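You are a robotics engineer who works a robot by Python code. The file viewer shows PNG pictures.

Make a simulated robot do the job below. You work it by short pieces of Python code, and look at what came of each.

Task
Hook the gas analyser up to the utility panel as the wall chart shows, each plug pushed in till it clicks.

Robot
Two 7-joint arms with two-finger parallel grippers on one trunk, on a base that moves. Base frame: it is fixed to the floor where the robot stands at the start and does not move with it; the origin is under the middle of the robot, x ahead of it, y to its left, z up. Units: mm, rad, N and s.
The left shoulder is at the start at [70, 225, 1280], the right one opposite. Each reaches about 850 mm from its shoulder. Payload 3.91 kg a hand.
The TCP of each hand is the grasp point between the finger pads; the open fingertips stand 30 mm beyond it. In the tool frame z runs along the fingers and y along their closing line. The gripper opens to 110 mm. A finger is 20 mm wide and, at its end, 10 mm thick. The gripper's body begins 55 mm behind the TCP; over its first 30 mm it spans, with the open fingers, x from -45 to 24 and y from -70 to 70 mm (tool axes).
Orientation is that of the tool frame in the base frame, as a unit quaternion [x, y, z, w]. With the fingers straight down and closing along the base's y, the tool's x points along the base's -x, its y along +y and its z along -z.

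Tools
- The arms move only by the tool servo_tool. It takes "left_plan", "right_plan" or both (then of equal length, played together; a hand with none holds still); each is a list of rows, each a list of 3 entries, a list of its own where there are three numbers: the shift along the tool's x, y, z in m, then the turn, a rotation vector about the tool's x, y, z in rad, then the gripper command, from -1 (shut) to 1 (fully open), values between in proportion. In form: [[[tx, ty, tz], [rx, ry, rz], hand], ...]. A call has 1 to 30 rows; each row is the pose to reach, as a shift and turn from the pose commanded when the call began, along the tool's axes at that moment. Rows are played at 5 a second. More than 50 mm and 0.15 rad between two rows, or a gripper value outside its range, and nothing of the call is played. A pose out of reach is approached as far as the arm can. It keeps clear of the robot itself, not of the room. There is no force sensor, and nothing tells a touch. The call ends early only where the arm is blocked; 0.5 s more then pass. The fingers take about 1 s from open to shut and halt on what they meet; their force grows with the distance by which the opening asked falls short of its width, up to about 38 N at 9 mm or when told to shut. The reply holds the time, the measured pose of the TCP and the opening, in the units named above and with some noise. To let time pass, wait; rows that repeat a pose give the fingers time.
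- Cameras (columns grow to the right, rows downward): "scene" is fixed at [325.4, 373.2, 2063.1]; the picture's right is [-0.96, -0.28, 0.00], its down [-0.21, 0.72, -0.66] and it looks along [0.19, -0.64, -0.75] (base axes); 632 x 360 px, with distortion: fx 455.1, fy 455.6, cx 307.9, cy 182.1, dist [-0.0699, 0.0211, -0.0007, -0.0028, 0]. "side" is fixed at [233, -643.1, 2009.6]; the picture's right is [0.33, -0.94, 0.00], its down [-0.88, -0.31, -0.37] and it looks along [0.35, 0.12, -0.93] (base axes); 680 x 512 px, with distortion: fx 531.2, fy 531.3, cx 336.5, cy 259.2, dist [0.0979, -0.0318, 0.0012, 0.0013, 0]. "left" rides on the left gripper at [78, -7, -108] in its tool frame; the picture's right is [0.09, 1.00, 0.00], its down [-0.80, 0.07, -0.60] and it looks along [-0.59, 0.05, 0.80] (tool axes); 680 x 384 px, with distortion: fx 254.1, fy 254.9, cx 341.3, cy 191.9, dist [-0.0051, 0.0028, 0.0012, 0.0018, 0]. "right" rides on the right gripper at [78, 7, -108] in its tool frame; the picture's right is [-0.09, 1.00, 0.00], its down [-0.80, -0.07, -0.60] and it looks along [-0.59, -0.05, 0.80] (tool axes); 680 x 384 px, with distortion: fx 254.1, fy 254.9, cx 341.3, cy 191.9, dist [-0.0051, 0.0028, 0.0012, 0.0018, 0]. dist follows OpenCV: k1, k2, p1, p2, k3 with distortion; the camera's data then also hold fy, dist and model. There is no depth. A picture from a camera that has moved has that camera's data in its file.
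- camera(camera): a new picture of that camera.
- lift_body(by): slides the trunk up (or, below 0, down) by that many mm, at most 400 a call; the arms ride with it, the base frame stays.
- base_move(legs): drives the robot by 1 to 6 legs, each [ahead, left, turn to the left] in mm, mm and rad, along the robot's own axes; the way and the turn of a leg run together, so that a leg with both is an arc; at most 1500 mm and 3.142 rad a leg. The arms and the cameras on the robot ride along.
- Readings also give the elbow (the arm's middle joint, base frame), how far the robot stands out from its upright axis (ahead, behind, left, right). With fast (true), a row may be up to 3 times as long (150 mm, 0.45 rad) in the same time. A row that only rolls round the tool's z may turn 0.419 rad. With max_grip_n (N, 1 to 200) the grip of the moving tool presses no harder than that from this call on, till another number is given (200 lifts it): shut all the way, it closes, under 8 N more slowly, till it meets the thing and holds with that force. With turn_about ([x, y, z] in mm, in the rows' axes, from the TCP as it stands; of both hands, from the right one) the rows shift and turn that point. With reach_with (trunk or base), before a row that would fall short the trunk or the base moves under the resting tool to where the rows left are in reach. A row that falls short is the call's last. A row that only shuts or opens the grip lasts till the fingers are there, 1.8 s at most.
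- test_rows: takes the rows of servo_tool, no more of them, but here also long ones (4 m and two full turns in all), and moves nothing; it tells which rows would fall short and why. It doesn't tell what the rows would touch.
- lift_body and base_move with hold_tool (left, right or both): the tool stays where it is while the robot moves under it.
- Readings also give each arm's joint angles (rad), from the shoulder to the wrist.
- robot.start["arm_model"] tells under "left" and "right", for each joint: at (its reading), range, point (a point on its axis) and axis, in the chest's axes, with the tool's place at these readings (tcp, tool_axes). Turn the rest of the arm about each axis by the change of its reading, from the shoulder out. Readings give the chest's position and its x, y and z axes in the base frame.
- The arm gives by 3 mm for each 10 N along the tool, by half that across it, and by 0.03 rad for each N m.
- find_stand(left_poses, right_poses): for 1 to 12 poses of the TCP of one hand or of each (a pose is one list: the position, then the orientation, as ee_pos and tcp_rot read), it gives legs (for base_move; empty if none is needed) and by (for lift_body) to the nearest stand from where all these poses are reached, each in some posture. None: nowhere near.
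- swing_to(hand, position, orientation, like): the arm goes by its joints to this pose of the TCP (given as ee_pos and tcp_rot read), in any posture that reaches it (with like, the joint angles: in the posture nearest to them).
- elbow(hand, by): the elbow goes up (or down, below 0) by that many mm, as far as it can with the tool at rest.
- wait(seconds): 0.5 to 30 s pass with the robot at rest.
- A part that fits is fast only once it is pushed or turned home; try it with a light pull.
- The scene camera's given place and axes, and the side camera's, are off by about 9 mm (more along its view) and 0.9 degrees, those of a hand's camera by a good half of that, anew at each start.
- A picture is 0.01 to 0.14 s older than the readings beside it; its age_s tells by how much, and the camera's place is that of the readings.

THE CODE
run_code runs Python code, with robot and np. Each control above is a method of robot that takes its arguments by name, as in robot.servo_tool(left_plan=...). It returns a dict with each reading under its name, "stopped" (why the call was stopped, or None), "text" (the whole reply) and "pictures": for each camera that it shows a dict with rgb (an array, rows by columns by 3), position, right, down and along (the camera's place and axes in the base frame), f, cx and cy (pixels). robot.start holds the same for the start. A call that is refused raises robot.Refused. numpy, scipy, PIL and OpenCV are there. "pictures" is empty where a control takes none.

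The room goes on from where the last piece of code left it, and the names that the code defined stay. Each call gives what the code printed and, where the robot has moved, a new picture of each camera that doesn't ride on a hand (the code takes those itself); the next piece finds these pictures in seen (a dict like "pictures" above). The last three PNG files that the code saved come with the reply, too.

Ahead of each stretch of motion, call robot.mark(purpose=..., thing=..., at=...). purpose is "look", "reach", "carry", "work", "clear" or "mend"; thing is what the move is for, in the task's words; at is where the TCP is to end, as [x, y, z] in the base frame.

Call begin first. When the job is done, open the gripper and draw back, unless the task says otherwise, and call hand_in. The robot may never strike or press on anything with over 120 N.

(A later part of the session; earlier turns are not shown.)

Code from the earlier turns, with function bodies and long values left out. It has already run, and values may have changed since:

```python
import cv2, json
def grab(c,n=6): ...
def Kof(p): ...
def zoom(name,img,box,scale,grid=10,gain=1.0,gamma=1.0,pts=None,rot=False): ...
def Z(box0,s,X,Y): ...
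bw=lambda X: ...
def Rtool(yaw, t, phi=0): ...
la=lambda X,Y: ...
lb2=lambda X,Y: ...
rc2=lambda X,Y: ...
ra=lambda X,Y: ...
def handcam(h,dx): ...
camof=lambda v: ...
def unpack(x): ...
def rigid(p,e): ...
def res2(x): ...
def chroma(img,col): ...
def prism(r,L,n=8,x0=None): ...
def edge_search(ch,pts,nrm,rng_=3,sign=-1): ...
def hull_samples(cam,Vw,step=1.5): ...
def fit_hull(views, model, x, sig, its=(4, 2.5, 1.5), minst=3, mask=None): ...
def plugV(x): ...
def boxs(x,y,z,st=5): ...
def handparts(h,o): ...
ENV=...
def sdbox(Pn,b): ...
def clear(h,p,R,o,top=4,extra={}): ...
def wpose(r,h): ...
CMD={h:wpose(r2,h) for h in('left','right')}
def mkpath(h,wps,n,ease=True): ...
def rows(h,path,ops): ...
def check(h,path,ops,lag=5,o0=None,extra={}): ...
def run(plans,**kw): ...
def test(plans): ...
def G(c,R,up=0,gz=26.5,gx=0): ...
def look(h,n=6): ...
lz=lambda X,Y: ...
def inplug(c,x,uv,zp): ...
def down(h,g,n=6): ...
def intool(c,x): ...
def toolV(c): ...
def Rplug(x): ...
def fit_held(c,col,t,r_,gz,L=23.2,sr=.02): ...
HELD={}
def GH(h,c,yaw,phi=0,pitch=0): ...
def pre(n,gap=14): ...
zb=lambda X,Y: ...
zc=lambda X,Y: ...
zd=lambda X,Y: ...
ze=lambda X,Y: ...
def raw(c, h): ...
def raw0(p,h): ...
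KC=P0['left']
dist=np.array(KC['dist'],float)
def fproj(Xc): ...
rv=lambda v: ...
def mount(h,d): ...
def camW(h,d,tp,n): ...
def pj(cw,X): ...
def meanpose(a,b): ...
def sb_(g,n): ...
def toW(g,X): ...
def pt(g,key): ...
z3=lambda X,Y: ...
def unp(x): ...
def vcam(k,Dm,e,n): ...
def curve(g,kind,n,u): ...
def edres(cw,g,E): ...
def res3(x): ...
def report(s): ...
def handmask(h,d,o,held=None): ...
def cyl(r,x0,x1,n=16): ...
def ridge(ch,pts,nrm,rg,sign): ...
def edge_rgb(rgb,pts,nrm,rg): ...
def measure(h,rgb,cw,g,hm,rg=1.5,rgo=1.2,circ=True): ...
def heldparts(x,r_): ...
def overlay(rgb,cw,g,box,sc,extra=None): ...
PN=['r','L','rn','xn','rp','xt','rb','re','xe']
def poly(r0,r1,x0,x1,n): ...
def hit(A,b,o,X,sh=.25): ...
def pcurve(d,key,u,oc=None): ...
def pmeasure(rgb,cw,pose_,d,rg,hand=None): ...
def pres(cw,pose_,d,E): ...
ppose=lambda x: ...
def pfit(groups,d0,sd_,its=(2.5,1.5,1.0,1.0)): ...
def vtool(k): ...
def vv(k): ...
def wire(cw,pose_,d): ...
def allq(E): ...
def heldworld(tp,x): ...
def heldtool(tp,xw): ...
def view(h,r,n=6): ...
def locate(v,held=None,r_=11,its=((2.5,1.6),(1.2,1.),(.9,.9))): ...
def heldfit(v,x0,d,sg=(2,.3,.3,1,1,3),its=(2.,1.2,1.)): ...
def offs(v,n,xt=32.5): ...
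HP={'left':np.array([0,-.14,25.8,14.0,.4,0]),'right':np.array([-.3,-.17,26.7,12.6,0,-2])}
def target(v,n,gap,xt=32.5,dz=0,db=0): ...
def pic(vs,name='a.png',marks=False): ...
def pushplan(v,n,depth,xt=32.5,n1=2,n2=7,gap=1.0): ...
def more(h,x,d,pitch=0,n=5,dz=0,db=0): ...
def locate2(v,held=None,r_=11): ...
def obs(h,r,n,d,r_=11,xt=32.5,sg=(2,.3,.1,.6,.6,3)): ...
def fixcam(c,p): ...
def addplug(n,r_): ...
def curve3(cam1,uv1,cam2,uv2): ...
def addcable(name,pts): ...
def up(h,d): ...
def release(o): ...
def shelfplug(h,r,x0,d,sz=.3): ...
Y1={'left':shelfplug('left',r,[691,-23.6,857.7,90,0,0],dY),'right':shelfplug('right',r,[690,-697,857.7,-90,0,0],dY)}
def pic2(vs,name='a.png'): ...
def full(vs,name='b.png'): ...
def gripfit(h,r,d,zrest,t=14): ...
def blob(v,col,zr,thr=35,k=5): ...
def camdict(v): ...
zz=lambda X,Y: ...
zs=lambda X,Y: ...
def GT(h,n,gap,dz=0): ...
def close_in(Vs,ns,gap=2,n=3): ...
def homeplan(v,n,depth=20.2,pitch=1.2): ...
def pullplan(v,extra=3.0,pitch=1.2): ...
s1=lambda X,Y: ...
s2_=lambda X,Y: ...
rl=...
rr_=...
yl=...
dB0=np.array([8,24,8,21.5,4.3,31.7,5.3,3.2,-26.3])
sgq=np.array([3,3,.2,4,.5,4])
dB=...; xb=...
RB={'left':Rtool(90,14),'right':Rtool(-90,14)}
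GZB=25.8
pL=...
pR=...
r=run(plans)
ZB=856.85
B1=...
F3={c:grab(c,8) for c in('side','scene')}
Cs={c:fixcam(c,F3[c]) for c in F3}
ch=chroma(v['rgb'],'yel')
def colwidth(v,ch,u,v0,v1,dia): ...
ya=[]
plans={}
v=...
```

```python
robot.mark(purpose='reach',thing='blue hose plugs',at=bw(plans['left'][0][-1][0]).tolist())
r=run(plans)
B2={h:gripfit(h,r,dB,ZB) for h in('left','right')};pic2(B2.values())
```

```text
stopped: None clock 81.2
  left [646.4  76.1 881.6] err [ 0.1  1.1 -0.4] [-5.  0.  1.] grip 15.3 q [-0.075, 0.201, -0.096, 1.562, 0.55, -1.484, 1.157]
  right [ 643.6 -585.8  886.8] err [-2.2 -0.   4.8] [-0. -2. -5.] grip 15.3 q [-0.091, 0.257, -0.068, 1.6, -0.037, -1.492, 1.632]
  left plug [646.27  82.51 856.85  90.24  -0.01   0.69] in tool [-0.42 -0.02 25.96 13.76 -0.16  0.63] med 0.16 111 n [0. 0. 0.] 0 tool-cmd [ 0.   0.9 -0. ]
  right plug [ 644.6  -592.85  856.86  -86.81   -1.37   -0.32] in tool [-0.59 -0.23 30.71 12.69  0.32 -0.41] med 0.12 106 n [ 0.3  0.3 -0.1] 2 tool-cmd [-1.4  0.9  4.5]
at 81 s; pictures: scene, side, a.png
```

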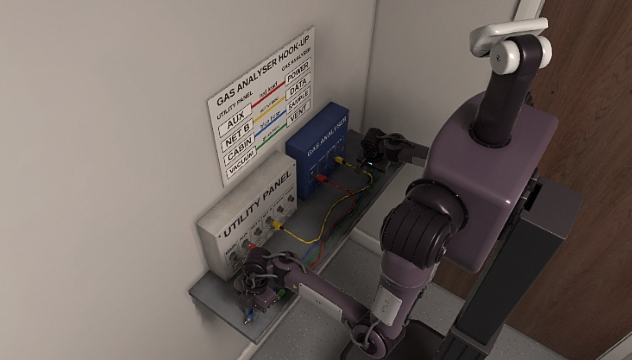

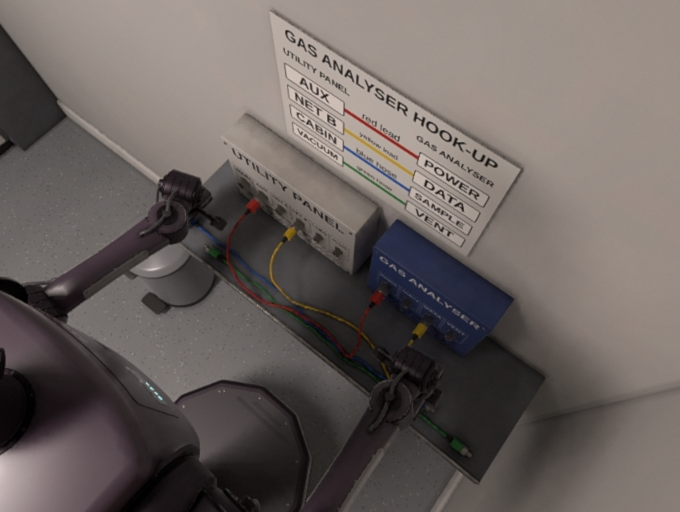

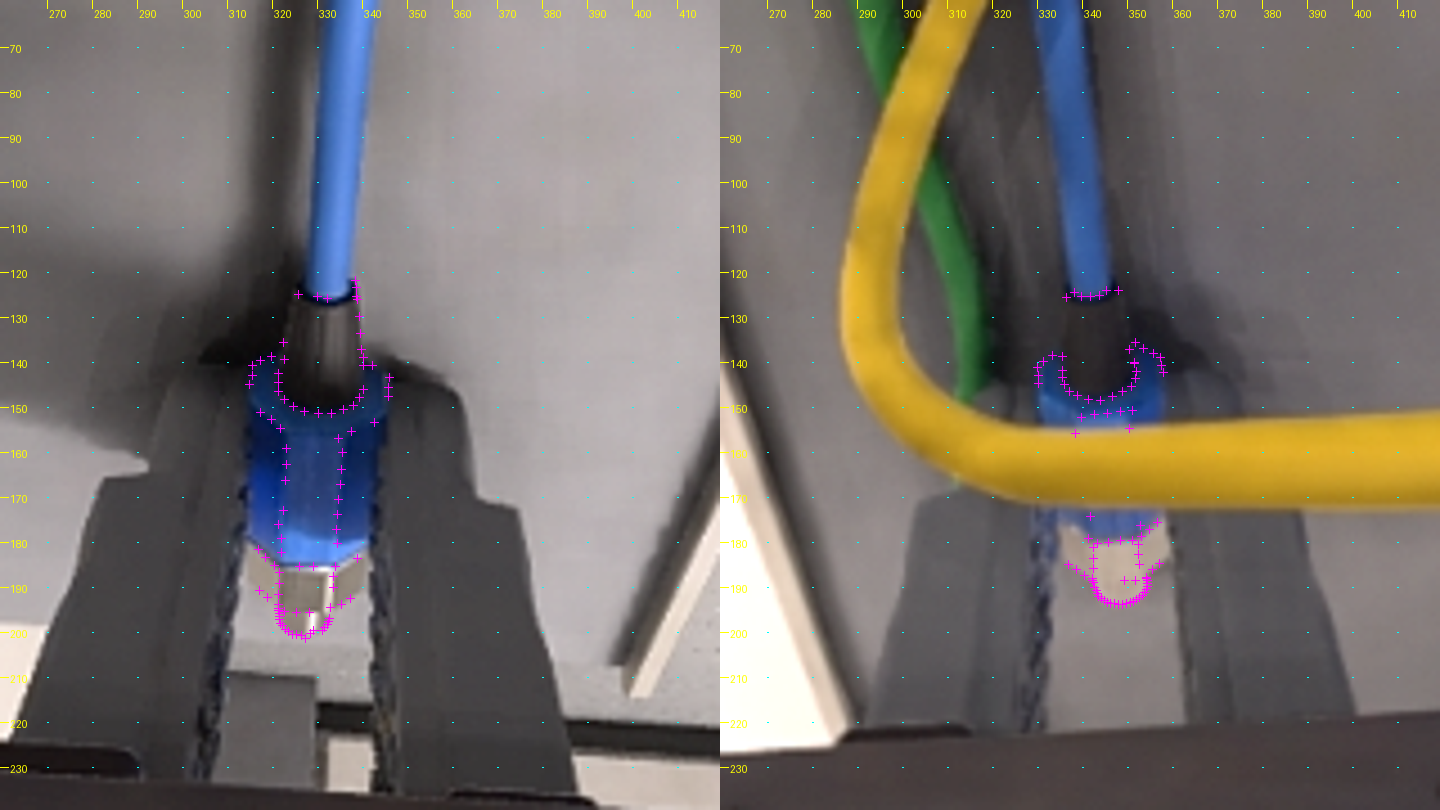

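```python
p,R=CMD['right'];p2=p+[.6,-.8,0]
robot.mark(purpose='mend',thing='blue hose, right plug',at=bw(p2).tolist())
r=run({'right':([(p,R),(p2,R),(p2,R)],[20,20,0])})
B2['right']=gripfit('right',r,dB,ZB);pic2([B2['right']])
```

```text
stopped: None clock 82.8
  left [646.4  76.2 881.6] err [ 0.2  1.2 -0.4] [-5.  0.  1.] grip 15.3 q [-0.077, 0.201, -0.094, 1.562, 0.55, -1.484, 1.157]
  right [ 644.2 -583.9  884.3] err [-2.2  2.7  2.3] [ 2.  2. -2.] grip 15.3 q [-0.086, 0.25, -0.061, 1.593, -0.042, -1.496, 1.623]
  right plug [ 645.04 -590.72  856.85  -87.51   -0.43   -0.32] in tool [ 0.84 -0.05 29.09 13.42 -0.53 -0.21] med 0.1 91 n [ 0.2  0.3 -0.3] 5 tool-cmd [-1.6  2.   3.3]
at 83 s; pictures: scene, side, a.png
```

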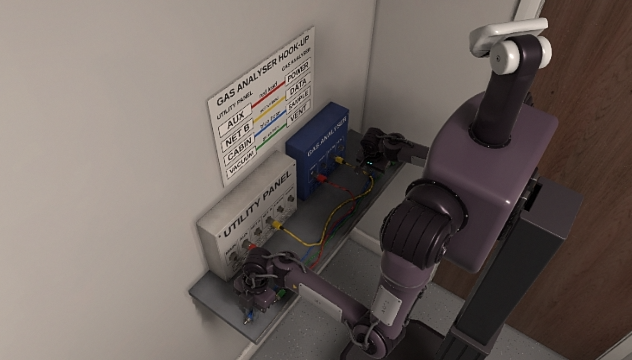

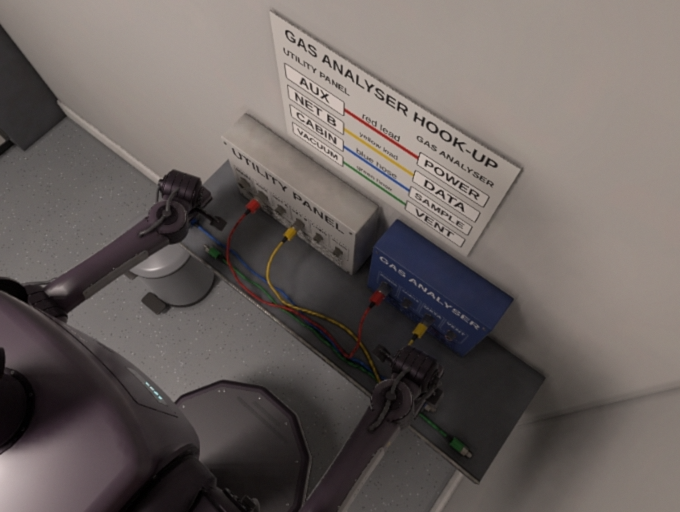

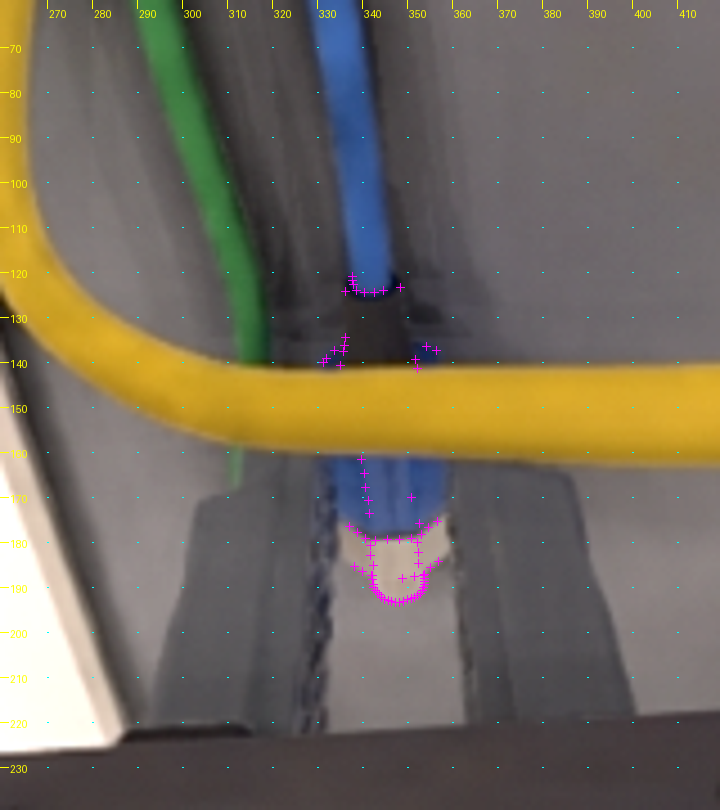

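```python
v=B2['right']
def ground(v,u,z):
    n_=cv2.undistortPoints(np.array([[u]],float),Kof(KC),dist)[0,0];d=v['cw'][1]@np.r_[n_,1];return v['cw'][0]+d*(z-v['cw'][0][2])/d[2]
print([ground(v,u,851.1).round(1) for u in[(297,70),(307,100),(314.5,122),(316,138),(313,162)]])
p,R=v['tool'];print('outer tip corners',[(p+R@[x_,-17.7,30]).round(1) for x_ in(10,-10)])
print([ground(B1['right'],u,851.1).round(1) for u in[(280,70),(294,100),(303,122),(305,150)]])
zoom('a.png',v['rgb'],(230,40,420,230),6,gain=1.8,gamma=.8);full([v])
```

```text
[array([ 622. , -537. ,  851.1]), array([ 624.8, -553.4,  851.1]), array([ 627.3, -567.7,  851.1]), array([ 626.9, -579.4,  851.1]), array([ 622.7, -599.7,  851.1])]
outer tip corners [array([ 627. , -583. ,  853.8]), array([ 628. , -602.4,  858.6])]
[array([ 616.9, -539.7,  851.1]), array([ 620.6, -558.2,  851.1]), array([ 623. , -574.2,  851.1]), array([ 619.8, -597.9,  851.1])]
at 83 s; pictures: a.png, b.png
```

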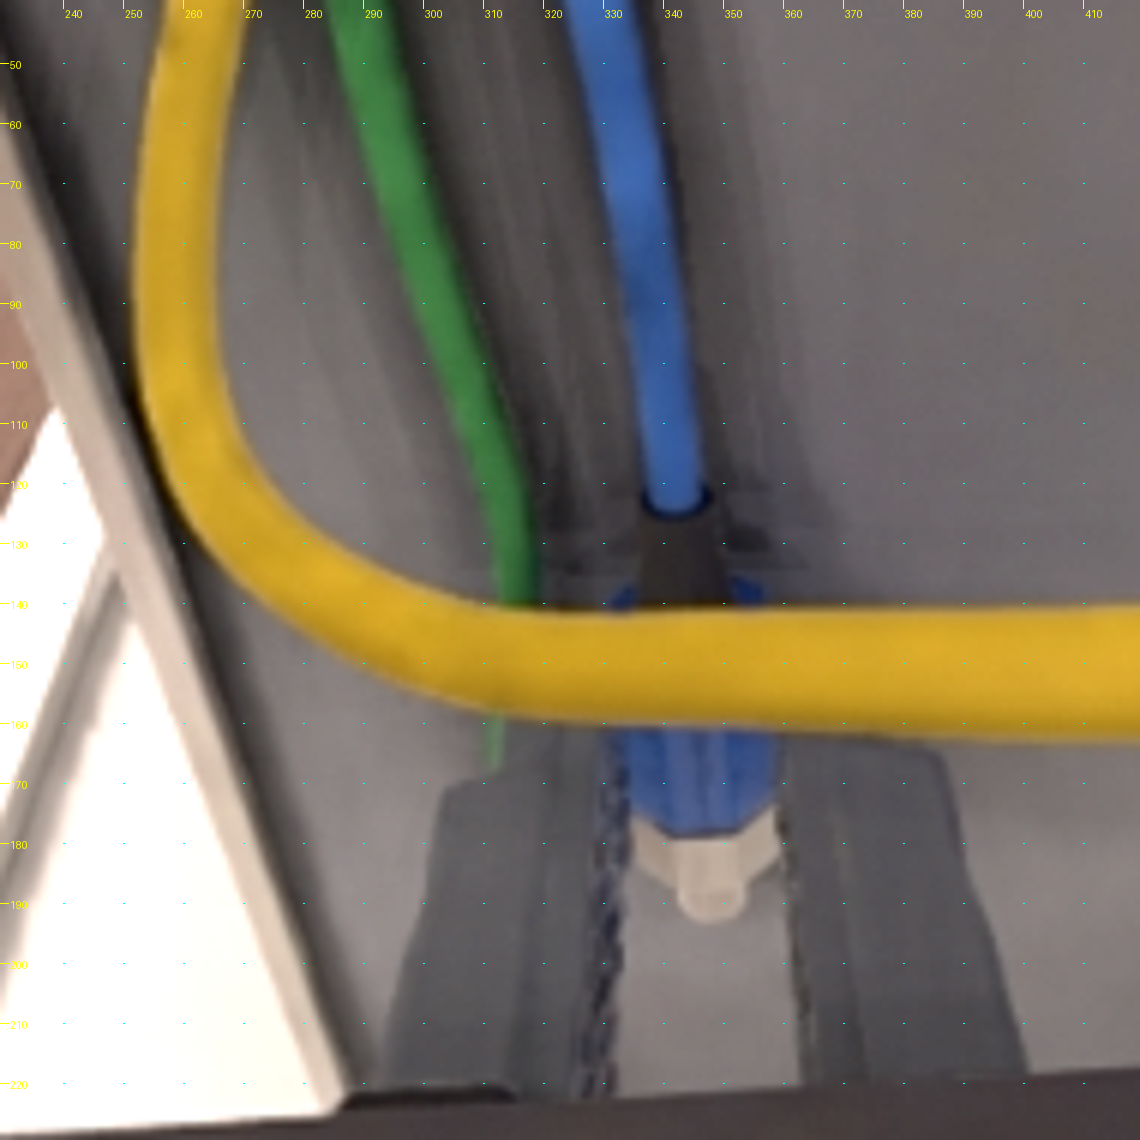

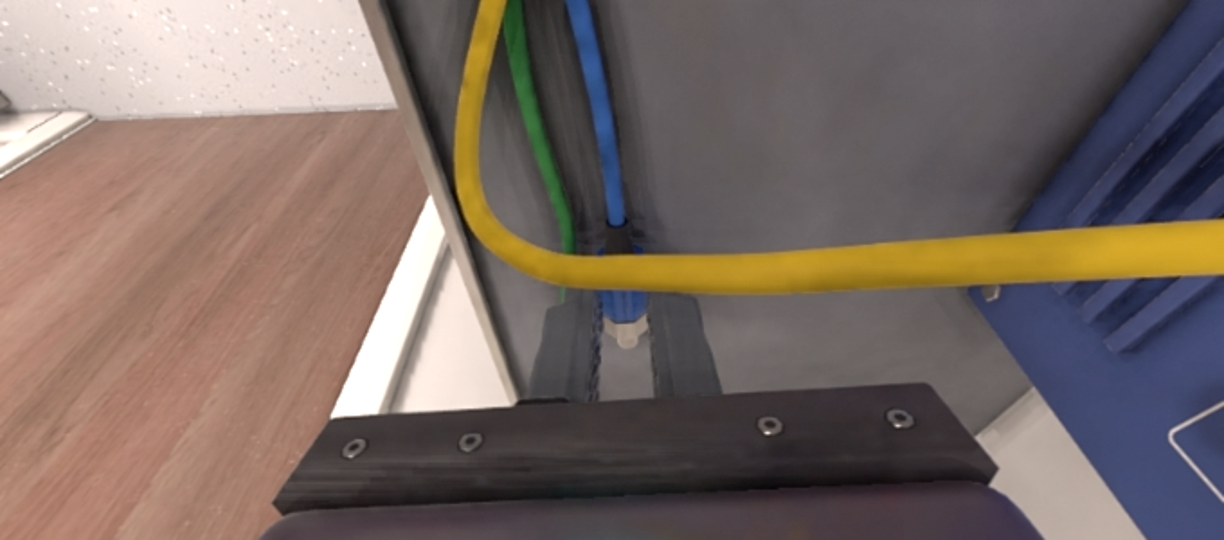

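```python
HELD['right']=B2['right']['held'].copy();cB=np.array([661,-592,857.0]);yw=-87
p1=mkpath('right',[GH('right',(649,-592,860),yw),GH('right',(657,-592,860),yw),GH('right',cB,yw)],4,ease=False)
g2=G(cB-[0,0,.1],p1[-1][1],0,GZB)
plans={'right':(p1+[p1[-1],((p1[-1][0]+g2[0])/2,g2[1]),g2,g2],[0]*4+[21,21,21,0])}
check('right',*plans['right'],o0=16)
robot.mark(purpose='mend',thing='blue hose, right plug',at=bw(g2[0]).tolist())
r=run(plans)
B2['right']=gripfit('right',r,dB,ZB);pic2([B2['right']])
```

```text
right step 5.9 0.009 ['7.6:f/shelf', '8.4:f/shelf', '8.4:f/shelf', '5.4:f/shelf', '5.4:f/shelf', '3.6:f/shelf', '1.9:f/shelf', '1.9:f/shelf']
stopped: None clock 84.9
  left [646.7  75.7 881.6] err [ 0.4  0.7 -0.4] [-5.  0.  1.] grip 15.3 q [-0.079, 0.201, -0.094, 1.566, 0.55, -1.484, 1.157]
  right [ 658.4 -585.1  883.8] err [-2.3  0.9  1.8] [ 4. -9.  3.] grip 15.4 q [-0.047, 0.239, -0.059, 1.553, -0.04, -1.482, 1.614]
  right plug [ 659.69 -589.2   856.85  -87.32   -0.19   -0.02] in tool [ 1.78  0.08 26.61 13.09 -0.46 -0.45] med 0.12 95 n [0.4 0.  0.7] 20 tool-cmd [-1.5  1.2  1.2]
at 85 s; pictures: scene, side, a.png
```

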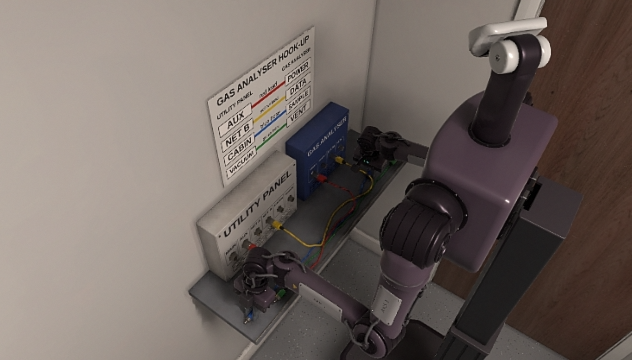

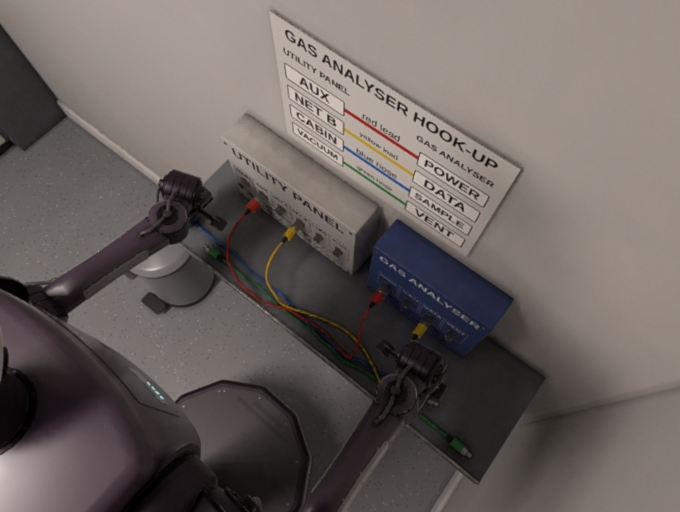

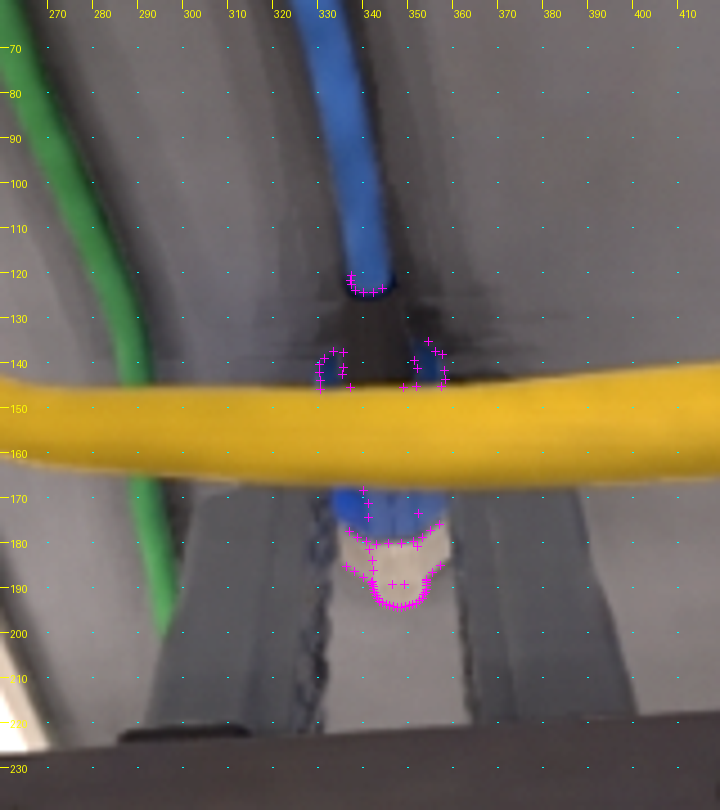

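```python
F4={c:grab(c,8) for c in('side','scene')};Cs={c:fixcam(c,F4[c]) for c in F4}
zoom('a.png',F4['side']['rgb'],(180,190,440,420),6,gain=1.8,gamma=.8)
zoom('b.png',F4['scene']['rgb'],(250,140,400,300),8,gain=1.8,gamma=.8)
```

```text
at 85 s; pictures: a.png, b.png
```

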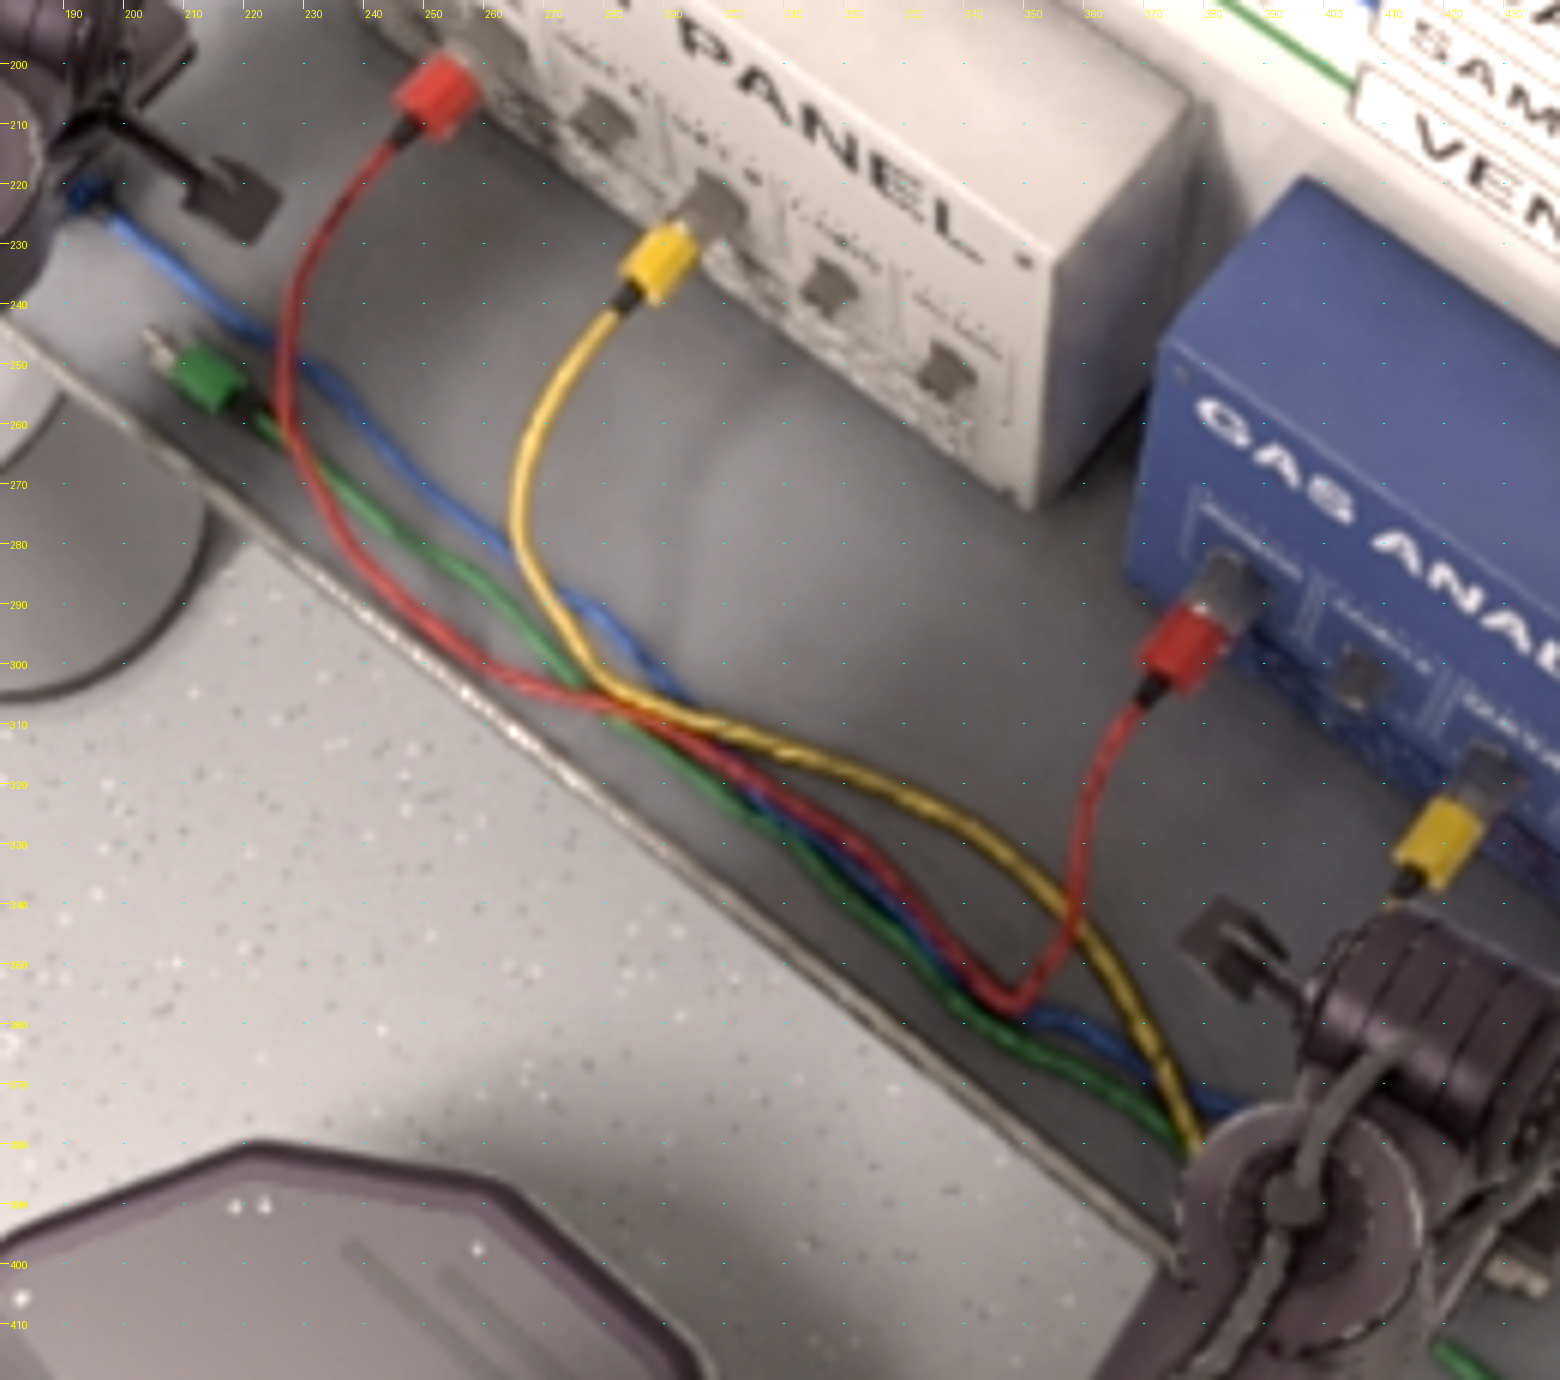

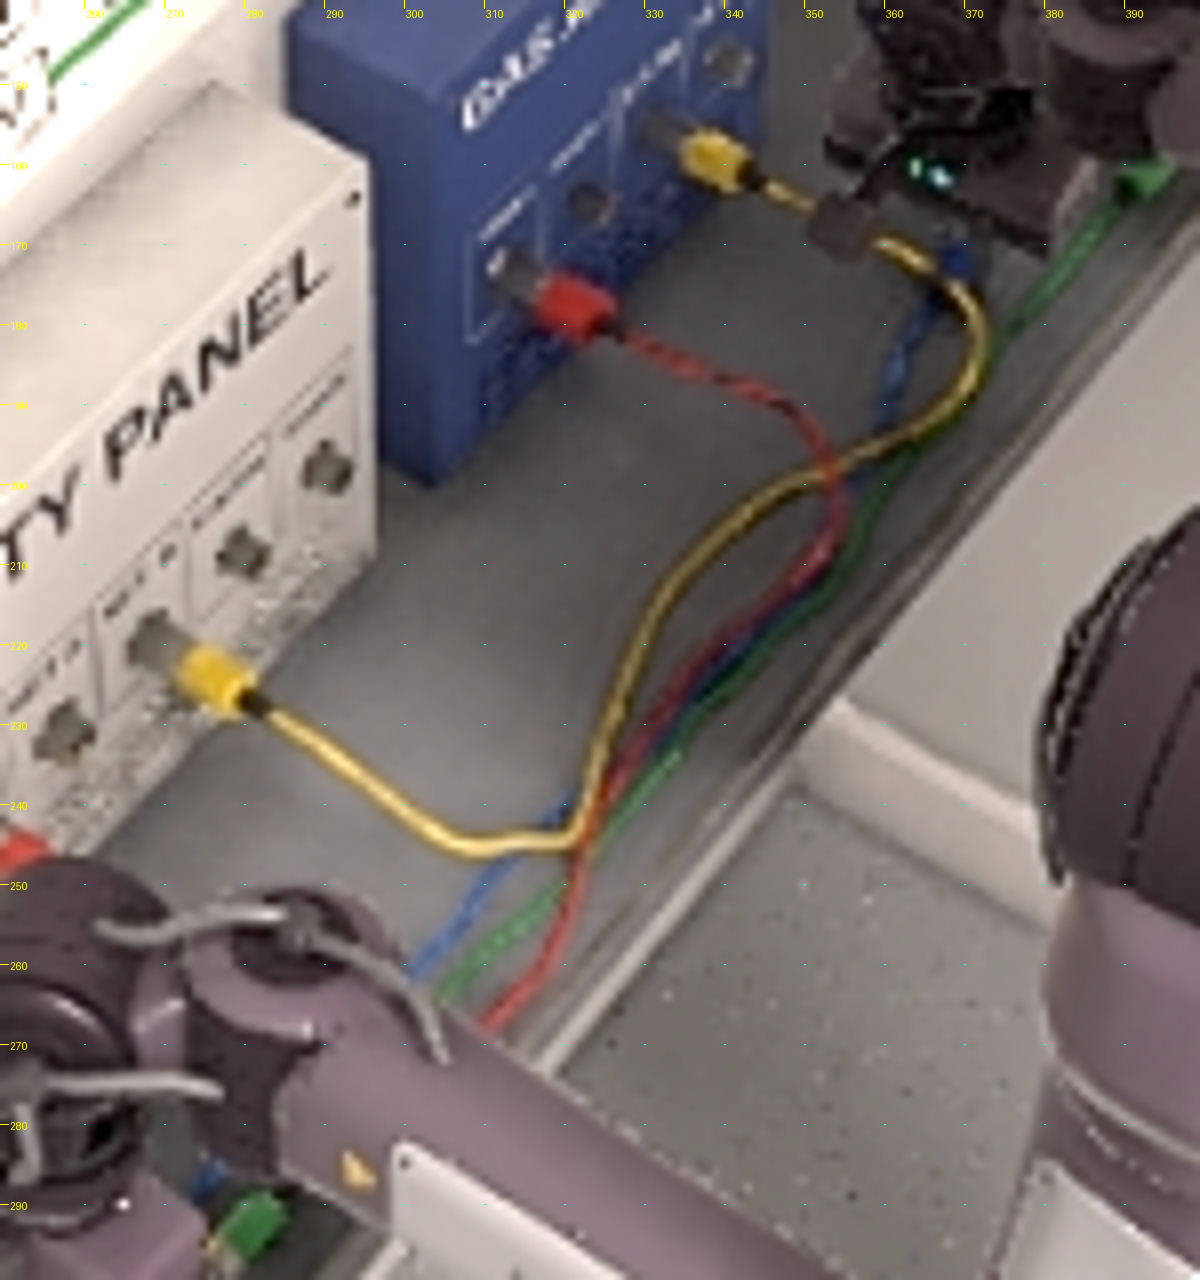

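```python
for h in B2: CMD[h]=B2[h]['tool'];HELD[h]=B2[h]['held'].copy();HP[h]=HELD[h].copy()
HP['right'][3]=13.6
for k in [k for k in ENV if k.startswith('cabYR') or k.startswith('cabYL')]: del ENV[k]
addcable('cabYR',[(716,-506,948),(690,-510,945),(660,-518,936),(635,-527,922),(615,-530,903),(610,-515,880)]);addcable('cabYL',[(713,-160,950),(686,-162,946),(660,-168,933),(638,-180,910),(622,-205,885)])
pL=mkpath('left',[GH('left',(636,80,888),89),GH('left',(588,62,922),80),GH('left',(562,-20,962),55),GH('left',(590,-140,988),25),GH('left',(668,-208,975),4),GT('left','CABIN',7,.3)],30)
pR=mkpath('right',[GH('right',(650,-598,885),-86),GH('right',(592,-603,918),-74),GH('right',(566,-560,962),-45),GH('right',(598,-480,988),-15),GH('right',(668,-453,975),-2),GT('right','SAMPLE',7.5,0)],30)
plans={'left':(pL,0),'right':(pR,0)}
for h in plans: check(h,*plans[h],o0=16)
test(plans)
```

```text
left step 22.1 0.082 ['5.6:f/shelf', '16.6:f/shelf', '31.9:f/shelf', '45.0:f/shelf', '55.6:f/shelf', '64.8:f/shelf', '73.3:f/shelf', '81.4:f/shelf', '89.2:f/shelf', '89.5:f/cabRL9', '82.5:f/cabRL9', '77.9:f/cabRL9', '74.8:f/cabRL9', '72.2:f/cabRL9', '73.1:f/cabRL9', '76.9:f/cabRL9', '83.3:f/cabRL9', '82.2:f/cabYL7', '74.1:f/cabYL7', '67.6:f/cabYL7', '61.1:f/cabYL7', '55.3:f/cabYL7', '46.7:f/cabYL6', '39.2:f/cabYL5', '35.3:f/cabYL4', '31.7:f/cabYL4', '30.4:f/cabYL3', '27.2:f/plugNETB', '26.8:f/plugNETB', '26.9:f/plugNETB']
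right step 18.9 0.093 ['6.1:f/shelf', '15.6:f/shelf', '28.9:f/shelf', '39.6:f/shelf', '47.9:b/cabYR5', '52.5:b/cabYR6', '58.1:f/cabYR13', '59.2:f/cabYR13', '58.0:f/cabYR13', '57.1:f/cabYR13', '57.8:f/cabYR13', '60.2:f/cabYR13', '62.3:f/cabYR12', '62.1:f/cabYR11', '63.1:f/cabYR11', '64.9:f/cabYR10', '68.7:f/cabYR10', '72.3:f/cabYR10', '72.3:f/cabYR10', '70.7:f/cabYR9', '66.7:f/cabYR7', '60.0:f/cabRR8', '49.0:f/cabRR7', '39.5:f/cabRR7', '33.6:f/cabRR7', '29.9:f/cabRR6', '28.7:f/plugPOWER', '25.3:f/plugPOWER', '25.1:f/plugPOWER', '25.1:f/plugPOWER']
every row is in reach
at 85 s; pictures: scene, side
```

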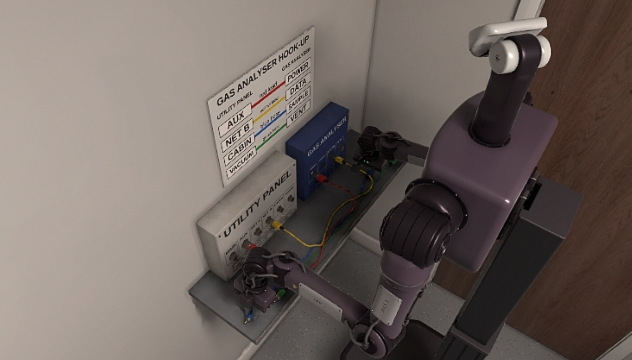

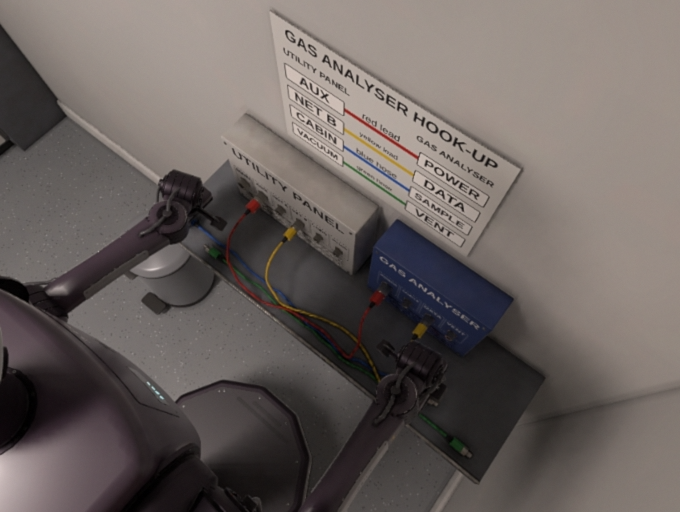

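```python
pL=mkpath('left',[GH('left',(636,76,888),89),GH('left',(588,60,922),80),GH('left',(562,-20,962),55),GH('left',(585,-130,986),27)],19)
pR=mkpath('right',[GH('right',(650,-593,885),-86),GH('right',(592,-598,918),-74),GH('right',(566,-560,962),-45),GH('right',(592,-490,986),-18)],19)
plans={'left':(pL,0),'right':(pR,0)}
for h in plans: check(h,*plans[h],o0=16)
robot.mark(purpose='carry',thing='blue hose plugs to CABIN and SAMPLE',at=bw(pL[-1][0]).tolist())
r=run(plans)
F5={c:grab(c,6) for c in('side','scene')}
zoom('a.png',F5['side']['rgb'],(160,190,490,470),4.5,gain=1.8,gamma=.8)
zoom('b.png',F5['scene']['rgb'],(230,130,430,330),6,gain=1.8,gamma=.8)
B3={h:view(h,r) for h in('left','right')};full(B3.values(),'c.png')
```

```text
left step 23.9 0.091 ['5.9:f/shelf', '17.7:f/shelf', '33.8:f/shelf', '47.6:f/shelf', '58.9:f/shelf', '68.7:f/shelf', '78.0:f/shelf', '86.8:f/shelf', '90.8:f/cabRL9', '82.8:f/cabRL9', '77.8:f/cabRL9', '74.8:f/cabRL9', '72.5:f/cabRL9', '73.8:f/cabRL9', '78.1:f/cabRL9', '84.0:f/cabRL9', '82.6:f/cabYL7', '78.1:f/cabYL7', '76.7:f/cabYL7']
right step 21.6 0.108 ['6.7:f/shelf', '17.7:f/shelf', '32.0:f/shelf', '41.7:b/cabYR4', '46.4:b/cabYR6', '52.2:f/cabYR11', '54.5:f/cabYR13', '54.3:f/cabYR13', '54.8:f/cabYR13', '57.2:f/cabYR13', '61.2:f/cabYR13', '62.4:f/cabYR11', '62.9:f/cabYR11', '64.5:f/cabYR10', '66.6:f/cabYR10', '69.8:f/cabYR10', '70.6:f/cabYR10', '70.5:f/cabYR10', '70.4:f/cabYR10']
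stopped: None clock 89.2
  left [ 579.7 -134.3 1010.6] err [ 0.6 -1.4 -0.5] [ 2. -1. -2.] grip 15.3 q [-0.124, 0.456, -0.672, 2.18, 0.251, -1.714, 1.005]
  right [ 588.7 -487.8 1009.3] err [ 0.8  1.  -3. ] [ 0.  6. -4.] grip 15.4 q [-0.354, -0.035, 0.11, 2.201, -0.607, -1.637, 0.787]
at 89 s; pictures: scene, side, a.png, b.png, c.png
```

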